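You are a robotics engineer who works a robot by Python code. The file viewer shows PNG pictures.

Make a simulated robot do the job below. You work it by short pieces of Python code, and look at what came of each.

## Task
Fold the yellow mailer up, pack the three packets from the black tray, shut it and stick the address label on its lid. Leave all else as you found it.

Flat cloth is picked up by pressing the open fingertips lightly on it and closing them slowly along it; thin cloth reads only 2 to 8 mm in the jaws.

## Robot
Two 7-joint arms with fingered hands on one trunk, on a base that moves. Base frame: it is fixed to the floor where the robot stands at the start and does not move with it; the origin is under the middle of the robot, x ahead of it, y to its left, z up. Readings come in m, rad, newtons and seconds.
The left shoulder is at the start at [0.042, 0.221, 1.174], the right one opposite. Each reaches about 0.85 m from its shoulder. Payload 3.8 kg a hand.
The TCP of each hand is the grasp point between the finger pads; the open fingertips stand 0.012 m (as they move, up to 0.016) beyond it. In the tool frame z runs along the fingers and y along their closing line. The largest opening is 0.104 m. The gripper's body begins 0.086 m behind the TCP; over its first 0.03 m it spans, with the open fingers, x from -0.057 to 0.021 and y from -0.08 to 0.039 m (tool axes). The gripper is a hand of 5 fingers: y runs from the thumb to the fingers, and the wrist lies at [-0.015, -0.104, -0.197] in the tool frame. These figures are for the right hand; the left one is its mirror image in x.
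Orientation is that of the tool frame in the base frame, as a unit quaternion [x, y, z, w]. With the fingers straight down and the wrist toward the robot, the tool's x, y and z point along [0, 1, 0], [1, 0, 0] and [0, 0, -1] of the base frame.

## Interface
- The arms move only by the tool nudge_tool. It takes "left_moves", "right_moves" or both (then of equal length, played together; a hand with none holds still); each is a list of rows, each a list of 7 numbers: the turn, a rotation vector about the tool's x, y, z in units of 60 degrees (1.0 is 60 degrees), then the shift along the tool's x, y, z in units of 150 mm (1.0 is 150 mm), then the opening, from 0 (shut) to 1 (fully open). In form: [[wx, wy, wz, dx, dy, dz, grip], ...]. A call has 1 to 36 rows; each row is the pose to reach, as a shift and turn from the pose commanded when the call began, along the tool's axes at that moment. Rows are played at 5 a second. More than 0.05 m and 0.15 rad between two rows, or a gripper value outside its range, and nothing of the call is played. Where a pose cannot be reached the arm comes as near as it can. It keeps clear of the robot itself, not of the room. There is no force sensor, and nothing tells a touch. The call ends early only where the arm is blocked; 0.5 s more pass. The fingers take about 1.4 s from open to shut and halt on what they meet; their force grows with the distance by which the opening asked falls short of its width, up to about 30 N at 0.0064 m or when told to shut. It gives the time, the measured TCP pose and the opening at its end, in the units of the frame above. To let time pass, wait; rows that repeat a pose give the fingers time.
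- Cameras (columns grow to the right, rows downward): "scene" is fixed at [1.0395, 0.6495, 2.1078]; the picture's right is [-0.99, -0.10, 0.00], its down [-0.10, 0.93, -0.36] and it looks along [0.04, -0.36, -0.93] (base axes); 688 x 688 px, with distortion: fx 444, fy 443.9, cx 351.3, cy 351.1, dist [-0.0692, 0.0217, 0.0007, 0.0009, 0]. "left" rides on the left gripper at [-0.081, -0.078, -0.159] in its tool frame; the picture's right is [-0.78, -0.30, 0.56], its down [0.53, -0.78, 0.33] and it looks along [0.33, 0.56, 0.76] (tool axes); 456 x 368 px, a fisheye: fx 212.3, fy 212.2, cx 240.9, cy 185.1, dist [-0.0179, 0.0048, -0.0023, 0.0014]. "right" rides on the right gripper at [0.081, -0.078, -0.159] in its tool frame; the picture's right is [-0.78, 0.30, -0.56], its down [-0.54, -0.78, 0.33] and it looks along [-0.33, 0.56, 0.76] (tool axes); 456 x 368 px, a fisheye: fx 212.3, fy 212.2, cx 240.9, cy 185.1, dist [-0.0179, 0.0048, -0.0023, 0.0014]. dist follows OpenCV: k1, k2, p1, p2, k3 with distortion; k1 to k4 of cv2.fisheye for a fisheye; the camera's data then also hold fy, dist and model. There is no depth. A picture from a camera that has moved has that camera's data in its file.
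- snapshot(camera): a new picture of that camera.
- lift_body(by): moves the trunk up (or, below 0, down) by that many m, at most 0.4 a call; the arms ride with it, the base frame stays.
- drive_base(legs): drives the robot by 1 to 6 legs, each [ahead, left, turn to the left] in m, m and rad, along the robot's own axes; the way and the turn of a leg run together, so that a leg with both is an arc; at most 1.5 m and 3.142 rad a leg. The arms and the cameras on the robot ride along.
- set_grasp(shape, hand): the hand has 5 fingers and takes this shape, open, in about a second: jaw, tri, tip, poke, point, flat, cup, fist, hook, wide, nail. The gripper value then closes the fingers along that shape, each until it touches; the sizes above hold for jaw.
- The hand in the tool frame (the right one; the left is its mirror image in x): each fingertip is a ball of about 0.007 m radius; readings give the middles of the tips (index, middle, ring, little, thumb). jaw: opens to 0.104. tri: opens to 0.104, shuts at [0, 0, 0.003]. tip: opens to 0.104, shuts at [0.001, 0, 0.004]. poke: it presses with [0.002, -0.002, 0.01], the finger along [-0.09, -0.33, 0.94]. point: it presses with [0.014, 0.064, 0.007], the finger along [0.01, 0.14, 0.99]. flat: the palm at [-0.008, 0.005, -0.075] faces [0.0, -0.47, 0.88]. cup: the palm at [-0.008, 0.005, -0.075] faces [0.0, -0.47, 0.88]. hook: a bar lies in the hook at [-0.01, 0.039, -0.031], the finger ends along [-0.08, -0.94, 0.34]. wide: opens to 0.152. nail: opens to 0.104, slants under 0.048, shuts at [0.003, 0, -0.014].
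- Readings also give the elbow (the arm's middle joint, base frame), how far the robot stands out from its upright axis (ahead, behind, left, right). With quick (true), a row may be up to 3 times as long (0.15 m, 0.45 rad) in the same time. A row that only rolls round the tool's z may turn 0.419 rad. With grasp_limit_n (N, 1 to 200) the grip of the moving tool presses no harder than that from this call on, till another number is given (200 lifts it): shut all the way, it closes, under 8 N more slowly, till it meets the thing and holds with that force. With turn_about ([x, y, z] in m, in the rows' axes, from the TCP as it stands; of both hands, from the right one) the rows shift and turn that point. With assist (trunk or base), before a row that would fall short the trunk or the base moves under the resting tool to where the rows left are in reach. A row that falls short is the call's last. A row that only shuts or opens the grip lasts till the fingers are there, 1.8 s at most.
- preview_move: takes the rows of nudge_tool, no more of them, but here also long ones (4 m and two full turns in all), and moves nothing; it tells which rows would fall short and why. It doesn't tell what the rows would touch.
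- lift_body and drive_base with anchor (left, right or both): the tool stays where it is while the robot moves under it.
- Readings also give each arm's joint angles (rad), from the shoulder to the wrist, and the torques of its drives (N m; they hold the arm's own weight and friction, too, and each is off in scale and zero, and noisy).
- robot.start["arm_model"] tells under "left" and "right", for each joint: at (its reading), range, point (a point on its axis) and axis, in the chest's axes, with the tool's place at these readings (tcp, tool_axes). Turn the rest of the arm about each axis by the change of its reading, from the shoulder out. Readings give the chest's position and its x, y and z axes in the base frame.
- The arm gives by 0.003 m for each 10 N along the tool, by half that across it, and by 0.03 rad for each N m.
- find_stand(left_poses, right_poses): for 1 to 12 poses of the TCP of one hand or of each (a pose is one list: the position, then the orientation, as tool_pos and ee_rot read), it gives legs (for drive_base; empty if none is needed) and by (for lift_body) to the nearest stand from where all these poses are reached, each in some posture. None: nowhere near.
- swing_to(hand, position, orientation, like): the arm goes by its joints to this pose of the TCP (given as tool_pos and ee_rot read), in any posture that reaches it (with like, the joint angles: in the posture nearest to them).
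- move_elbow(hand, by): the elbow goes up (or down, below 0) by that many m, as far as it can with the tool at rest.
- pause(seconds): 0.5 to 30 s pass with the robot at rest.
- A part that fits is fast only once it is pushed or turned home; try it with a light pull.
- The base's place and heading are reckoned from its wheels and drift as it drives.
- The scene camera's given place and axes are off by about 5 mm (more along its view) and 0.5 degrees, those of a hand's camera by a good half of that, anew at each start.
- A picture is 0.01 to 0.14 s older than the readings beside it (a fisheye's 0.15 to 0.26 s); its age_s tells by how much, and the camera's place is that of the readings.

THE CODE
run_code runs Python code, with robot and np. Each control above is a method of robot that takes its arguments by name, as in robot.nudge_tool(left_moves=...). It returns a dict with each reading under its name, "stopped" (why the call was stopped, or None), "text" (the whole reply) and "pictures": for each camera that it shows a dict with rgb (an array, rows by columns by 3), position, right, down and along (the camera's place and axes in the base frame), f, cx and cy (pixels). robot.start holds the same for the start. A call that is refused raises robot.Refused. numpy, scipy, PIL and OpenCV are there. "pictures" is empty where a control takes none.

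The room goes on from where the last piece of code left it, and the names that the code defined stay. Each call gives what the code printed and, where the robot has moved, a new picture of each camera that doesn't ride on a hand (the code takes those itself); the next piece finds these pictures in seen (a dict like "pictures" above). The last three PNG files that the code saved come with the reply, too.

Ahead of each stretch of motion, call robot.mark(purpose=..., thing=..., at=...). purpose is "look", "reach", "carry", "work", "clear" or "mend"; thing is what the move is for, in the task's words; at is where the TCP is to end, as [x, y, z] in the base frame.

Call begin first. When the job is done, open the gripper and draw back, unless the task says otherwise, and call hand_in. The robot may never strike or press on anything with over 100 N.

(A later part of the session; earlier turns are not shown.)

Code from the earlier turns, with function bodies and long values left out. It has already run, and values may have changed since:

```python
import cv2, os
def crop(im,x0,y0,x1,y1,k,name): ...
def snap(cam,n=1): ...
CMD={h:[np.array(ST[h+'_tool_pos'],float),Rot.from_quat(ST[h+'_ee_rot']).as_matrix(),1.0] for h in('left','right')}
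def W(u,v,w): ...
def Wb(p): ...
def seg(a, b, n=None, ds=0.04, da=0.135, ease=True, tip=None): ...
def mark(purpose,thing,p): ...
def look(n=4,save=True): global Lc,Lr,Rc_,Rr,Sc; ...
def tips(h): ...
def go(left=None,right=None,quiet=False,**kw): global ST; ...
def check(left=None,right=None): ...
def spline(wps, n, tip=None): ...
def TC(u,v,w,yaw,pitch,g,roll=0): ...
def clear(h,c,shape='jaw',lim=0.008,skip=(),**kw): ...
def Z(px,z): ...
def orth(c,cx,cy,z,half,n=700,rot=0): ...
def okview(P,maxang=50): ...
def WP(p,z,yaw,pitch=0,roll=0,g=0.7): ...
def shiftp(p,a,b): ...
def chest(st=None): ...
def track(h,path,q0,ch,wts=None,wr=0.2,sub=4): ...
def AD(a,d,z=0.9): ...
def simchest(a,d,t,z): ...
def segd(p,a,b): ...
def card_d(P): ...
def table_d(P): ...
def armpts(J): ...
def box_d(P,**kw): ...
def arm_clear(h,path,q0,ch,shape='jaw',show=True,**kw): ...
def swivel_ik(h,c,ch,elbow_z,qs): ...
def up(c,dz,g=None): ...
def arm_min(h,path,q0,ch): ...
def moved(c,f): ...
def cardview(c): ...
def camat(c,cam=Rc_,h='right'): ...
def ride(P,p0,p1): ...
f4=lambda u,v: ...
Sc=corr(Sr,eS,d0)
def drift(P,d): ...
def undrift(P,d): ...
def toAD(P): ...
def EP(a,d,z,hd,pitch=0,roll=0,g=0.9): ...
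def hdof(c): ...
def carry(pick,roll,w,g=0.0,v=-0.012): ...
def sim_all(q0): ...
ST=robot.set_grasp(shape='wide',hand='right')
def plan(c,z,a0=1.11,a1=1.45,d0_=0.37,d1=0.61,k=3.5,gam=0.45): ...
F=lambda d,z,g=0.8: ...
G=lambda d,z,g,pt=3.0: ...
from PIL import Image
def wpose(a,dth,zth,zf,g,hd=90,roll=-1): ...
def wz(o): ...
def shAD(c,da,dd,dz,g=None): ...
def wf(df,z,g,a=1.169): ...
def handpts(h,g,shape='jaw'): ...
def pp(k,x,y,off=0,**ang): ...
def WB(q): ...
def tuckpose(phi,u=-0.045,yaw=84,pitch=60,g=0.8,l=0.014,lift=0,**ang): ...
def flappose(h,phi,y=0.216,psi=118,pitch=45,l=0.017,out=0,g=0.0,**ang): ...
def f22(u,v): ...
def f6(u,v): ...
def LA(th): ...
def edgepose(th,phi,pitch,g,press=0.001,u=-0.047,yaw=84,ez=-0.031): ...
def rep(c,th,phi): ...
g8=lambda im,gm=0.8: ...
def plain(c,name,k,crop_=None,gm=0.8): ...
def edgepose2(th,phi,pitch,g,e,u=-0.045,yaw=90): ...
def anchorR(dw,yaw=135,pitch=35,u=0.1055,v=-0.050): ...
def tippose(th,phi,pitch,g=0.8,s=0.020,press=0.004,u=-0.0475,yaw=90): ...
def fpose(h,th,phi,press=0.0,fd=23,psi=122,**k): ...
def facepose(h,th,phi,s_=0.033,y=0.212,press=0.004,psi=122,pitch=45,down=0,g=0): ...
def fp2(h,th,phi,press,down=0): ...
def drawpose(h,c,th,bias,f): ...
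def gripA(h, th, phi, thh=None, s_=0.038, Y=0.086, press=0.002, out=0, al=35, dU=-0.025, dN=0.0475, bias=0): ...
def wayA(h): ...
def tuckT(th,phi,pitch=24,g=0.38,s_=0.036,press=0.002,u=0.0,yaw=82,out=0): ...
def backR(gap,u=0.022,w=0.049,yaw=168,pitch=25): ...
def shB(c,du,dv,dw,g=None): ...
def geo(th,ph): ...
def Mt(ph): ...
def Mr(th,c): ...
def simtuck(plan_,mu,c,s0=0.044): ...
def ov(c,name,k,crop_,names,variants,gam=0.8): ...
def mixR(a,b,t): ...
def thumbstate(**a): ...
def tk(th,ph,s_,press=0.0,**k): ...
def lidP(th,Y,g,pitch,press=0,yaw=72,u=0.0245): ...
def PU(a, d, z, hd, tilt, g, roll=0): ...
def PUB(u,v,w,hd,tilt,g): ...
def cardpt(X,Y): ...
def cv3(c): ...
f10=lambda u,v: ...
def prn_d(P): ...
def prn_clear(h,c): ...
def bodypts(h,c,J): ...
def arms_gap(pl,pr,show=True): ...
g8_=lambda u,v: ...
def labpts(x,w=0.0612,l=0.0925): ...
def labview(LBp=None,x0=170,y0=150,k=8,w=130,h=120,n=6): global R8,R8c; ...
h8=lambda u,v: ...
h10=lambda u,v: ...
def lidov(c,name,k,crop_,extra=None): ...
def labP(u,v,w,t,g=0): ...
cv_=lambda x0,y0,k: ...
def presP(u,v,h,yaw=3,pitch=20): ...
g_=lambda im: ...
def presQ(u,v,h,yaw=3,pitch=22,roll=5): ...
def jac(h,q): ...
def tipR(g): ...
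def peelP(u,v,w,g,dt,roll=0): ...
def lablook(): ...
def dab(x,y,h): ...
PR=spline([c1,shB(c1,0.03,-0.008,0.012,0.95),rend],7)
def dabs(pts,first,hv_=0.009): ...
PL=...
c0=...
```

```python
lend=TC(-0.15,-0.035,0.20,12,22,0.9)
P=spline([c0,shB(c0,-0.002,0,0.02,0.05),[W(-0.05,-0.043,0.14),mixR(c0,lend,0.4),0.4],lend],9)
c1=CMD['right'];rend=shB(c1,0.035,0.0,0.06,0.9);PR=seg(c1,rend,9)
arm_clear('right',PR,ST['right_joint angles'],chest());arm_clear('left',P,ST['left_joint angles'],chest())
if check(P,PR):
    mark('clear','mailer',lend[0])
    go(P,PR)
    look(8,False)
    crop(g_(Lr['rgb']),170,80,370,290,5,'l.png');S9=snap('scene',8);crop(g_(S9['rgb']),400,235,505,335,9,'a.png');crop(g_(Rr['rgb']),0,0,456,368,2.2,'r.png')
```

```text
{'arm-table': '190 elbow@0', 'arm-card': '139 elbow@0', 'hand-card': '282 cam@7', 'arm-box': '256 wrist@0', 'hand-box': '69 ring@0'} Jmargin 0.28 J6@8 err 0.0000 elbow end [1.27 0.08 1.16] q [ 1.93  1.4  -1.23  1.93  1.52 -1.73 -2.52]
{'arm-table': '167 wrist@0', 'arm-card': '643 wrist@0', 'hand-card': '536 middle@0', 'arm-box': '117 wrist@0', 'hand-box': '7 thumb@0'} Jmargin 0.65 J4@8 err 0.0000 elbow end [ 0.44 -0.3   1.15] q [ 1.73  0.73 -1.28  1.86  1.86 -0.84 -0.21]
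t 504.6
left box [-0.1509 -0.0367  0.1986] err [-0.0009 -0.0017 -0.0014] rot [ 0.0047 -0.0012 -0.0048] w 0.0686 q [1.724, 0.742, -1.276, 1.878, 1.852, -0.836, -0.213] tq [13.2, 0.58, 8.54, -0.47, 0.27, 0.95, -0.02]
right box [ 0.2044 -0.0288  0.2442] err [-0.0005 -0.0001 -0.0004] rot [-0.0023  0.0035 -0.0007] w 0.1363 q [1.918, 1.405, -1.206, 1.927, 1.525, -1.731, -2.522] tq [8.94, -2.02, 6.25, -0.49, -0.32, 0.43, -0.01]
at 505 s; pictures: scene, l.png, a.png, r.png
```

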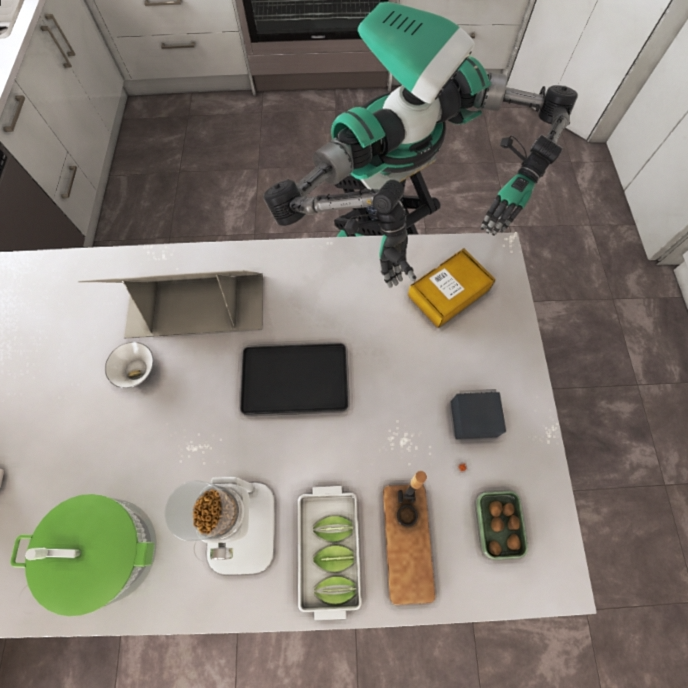

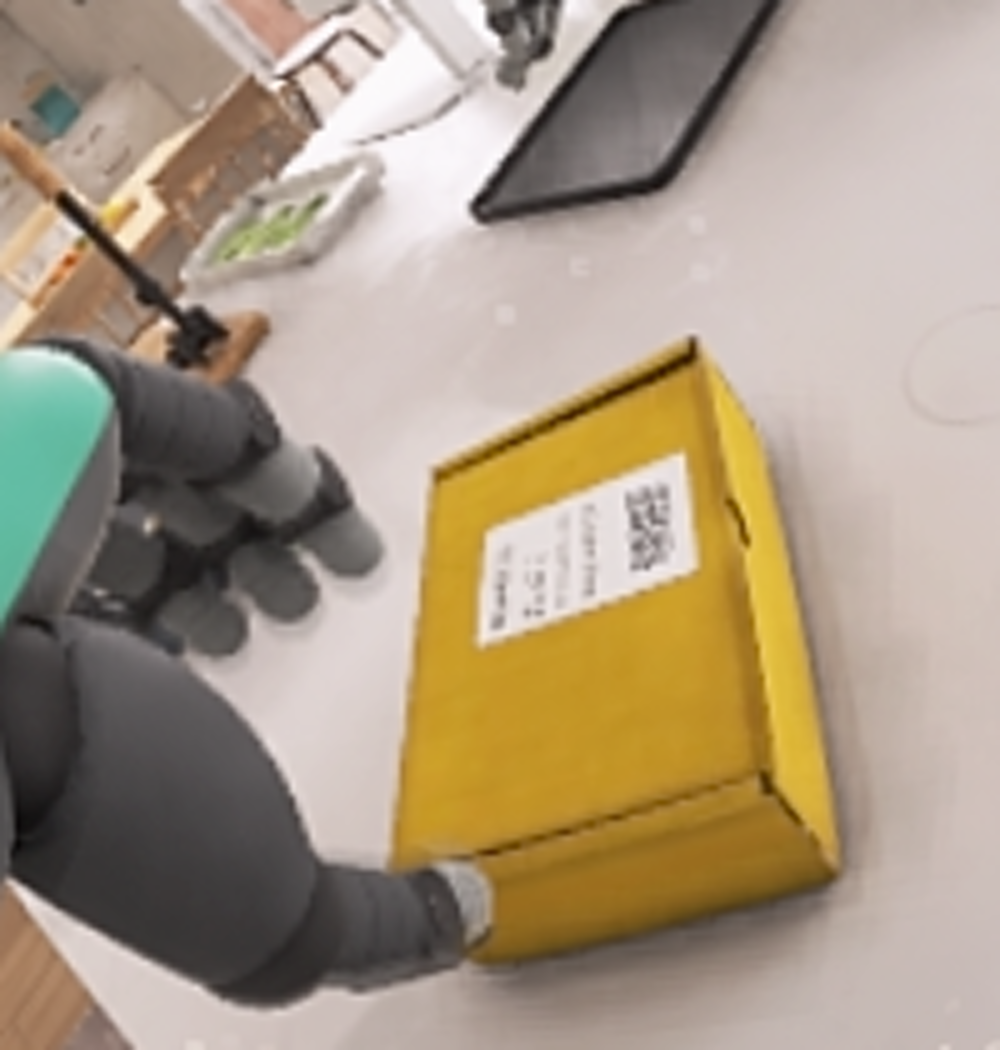

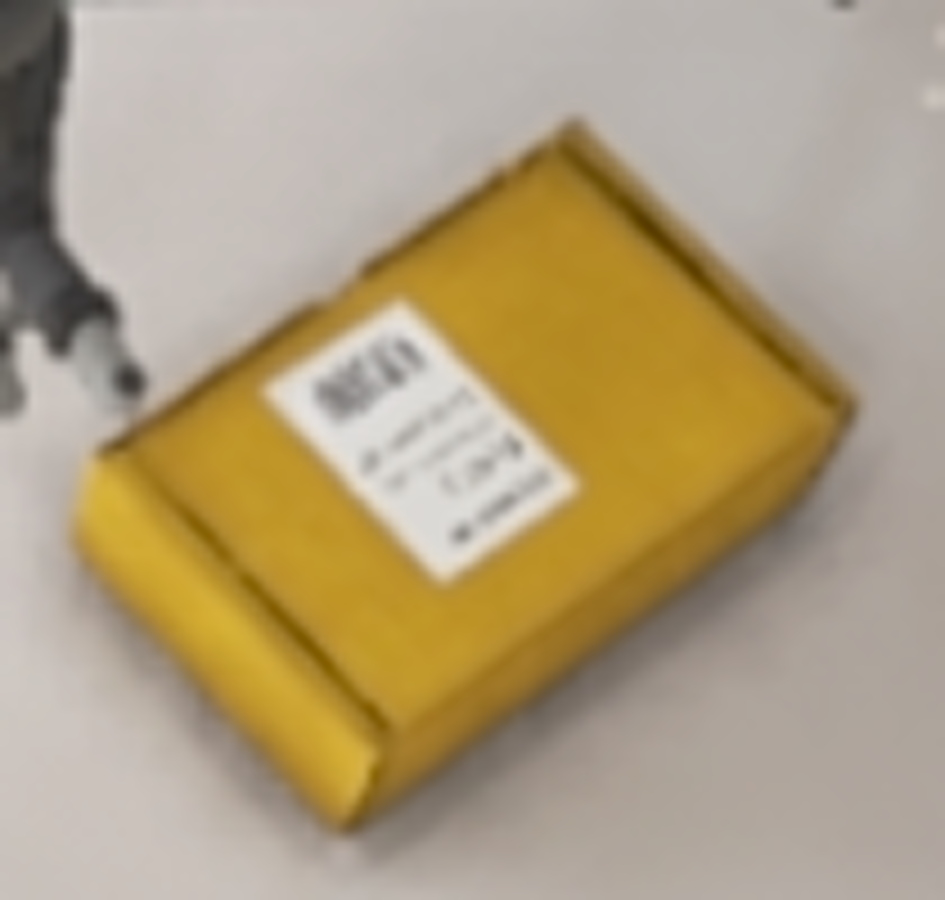

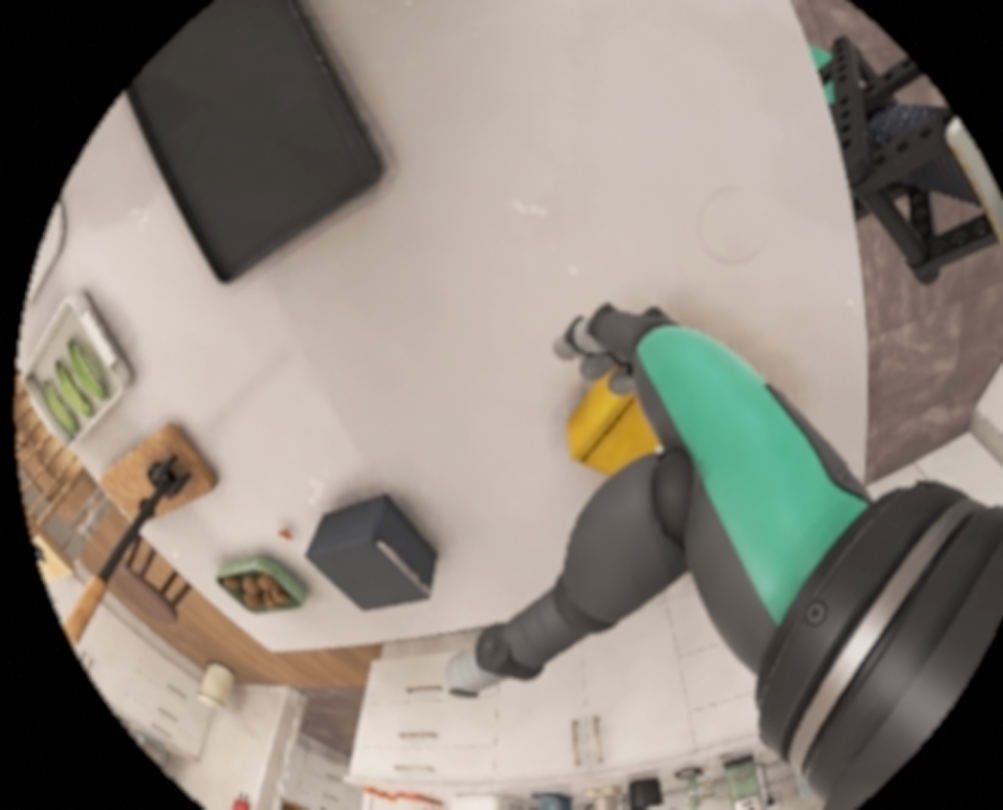

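```python
A=robot.start['pictures']['scene']['rgb'];B=snap('scene',6)['rgb']
a=cv2.GaussianBlur(A.astype(float),(0,0),1);b=cv2.GaussianBlur(B.astype(float),(0,0),1);b*=a[450:620].mean((0,1))/b[450:620].mean((0,1))
D=np.clip(np.abs(a-b).max(2)*3,0,255).astype(np.uint8)
Image.fromarray(np.hstack([A,B])).save('a.png');Image.fromarray(cv2.resize(D,None,fx=1.4,fy=1.4)).save('b.png')
print(ST['left_fingertips'],ST['left_gripper_width'],ST['right_gripper_width'])
```

```text
[[-0.0052, 0.0419, 0.0038], [0.0112, 0.0418, 0.0037], [0.0278, 0.0426, 0.0012], [0.0415, 0.043, -0.0125], [0.0, -0.0418, 0.0034]] 0.0686 0.1363
at 505 s; pictures: a.png, b.png
```

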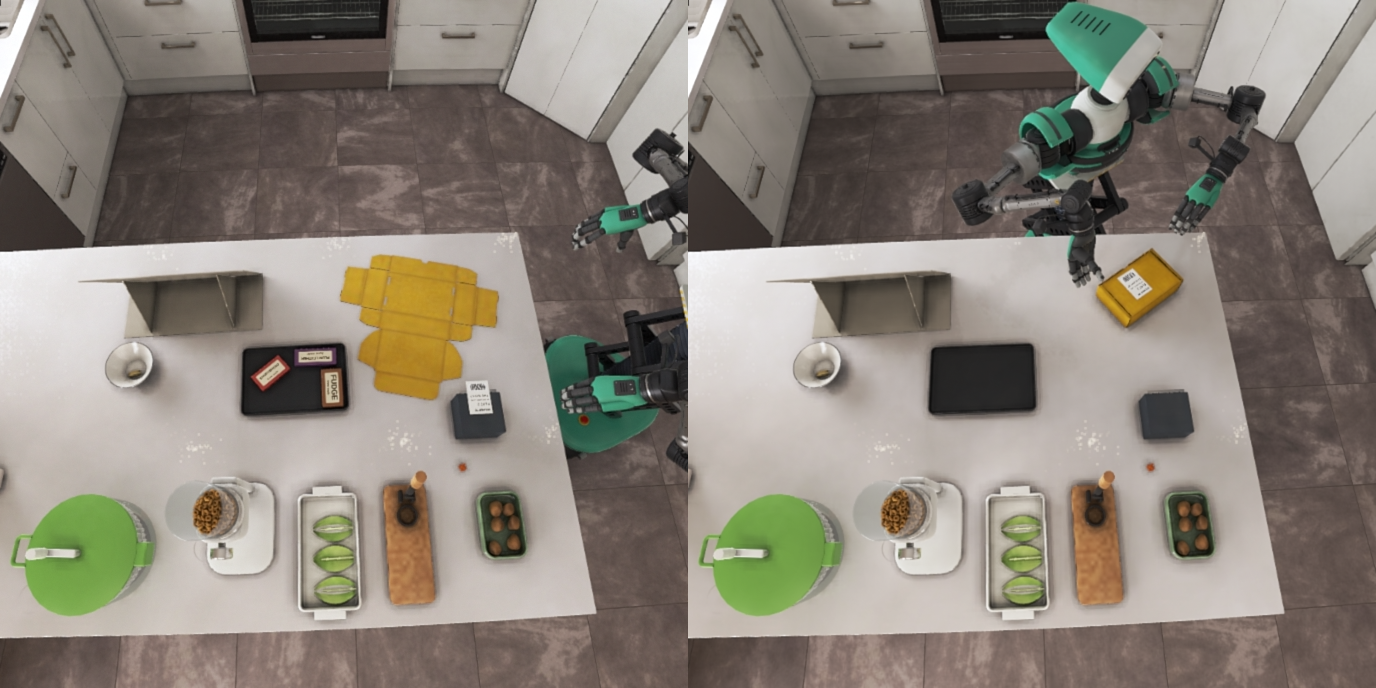

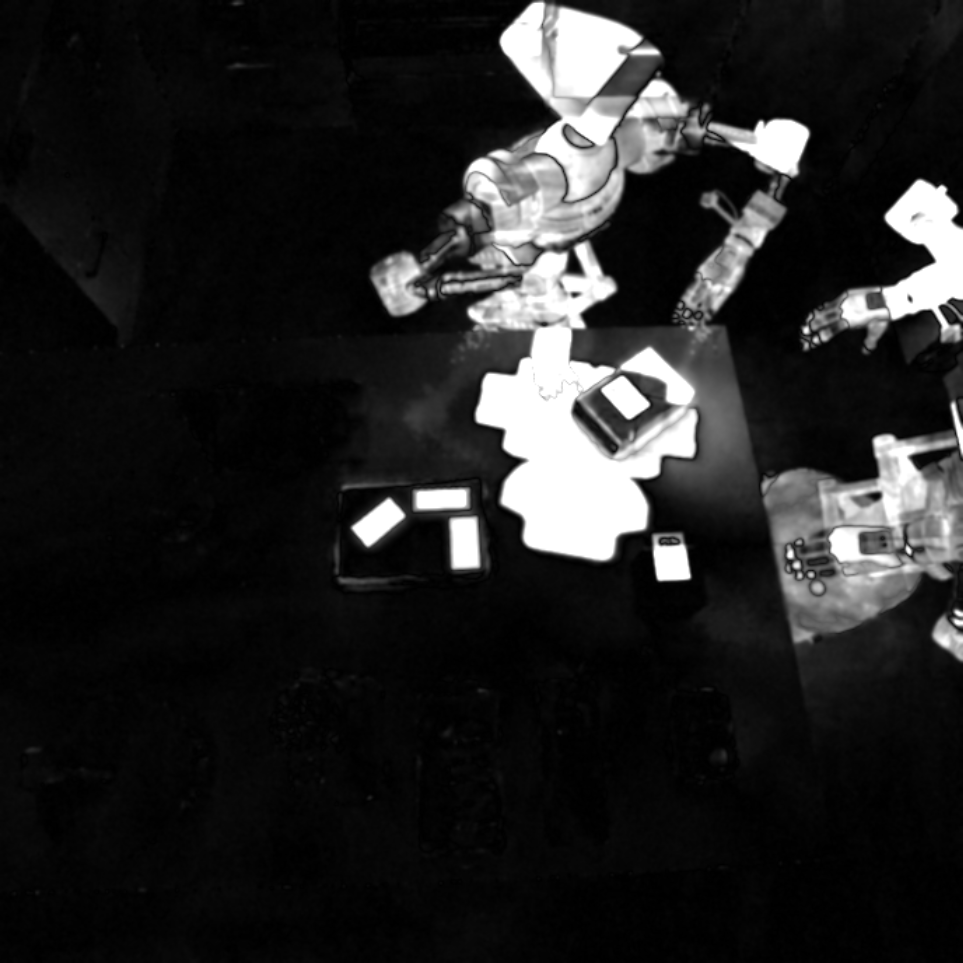

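Request:
hand_in()

```text
Handed in.
```

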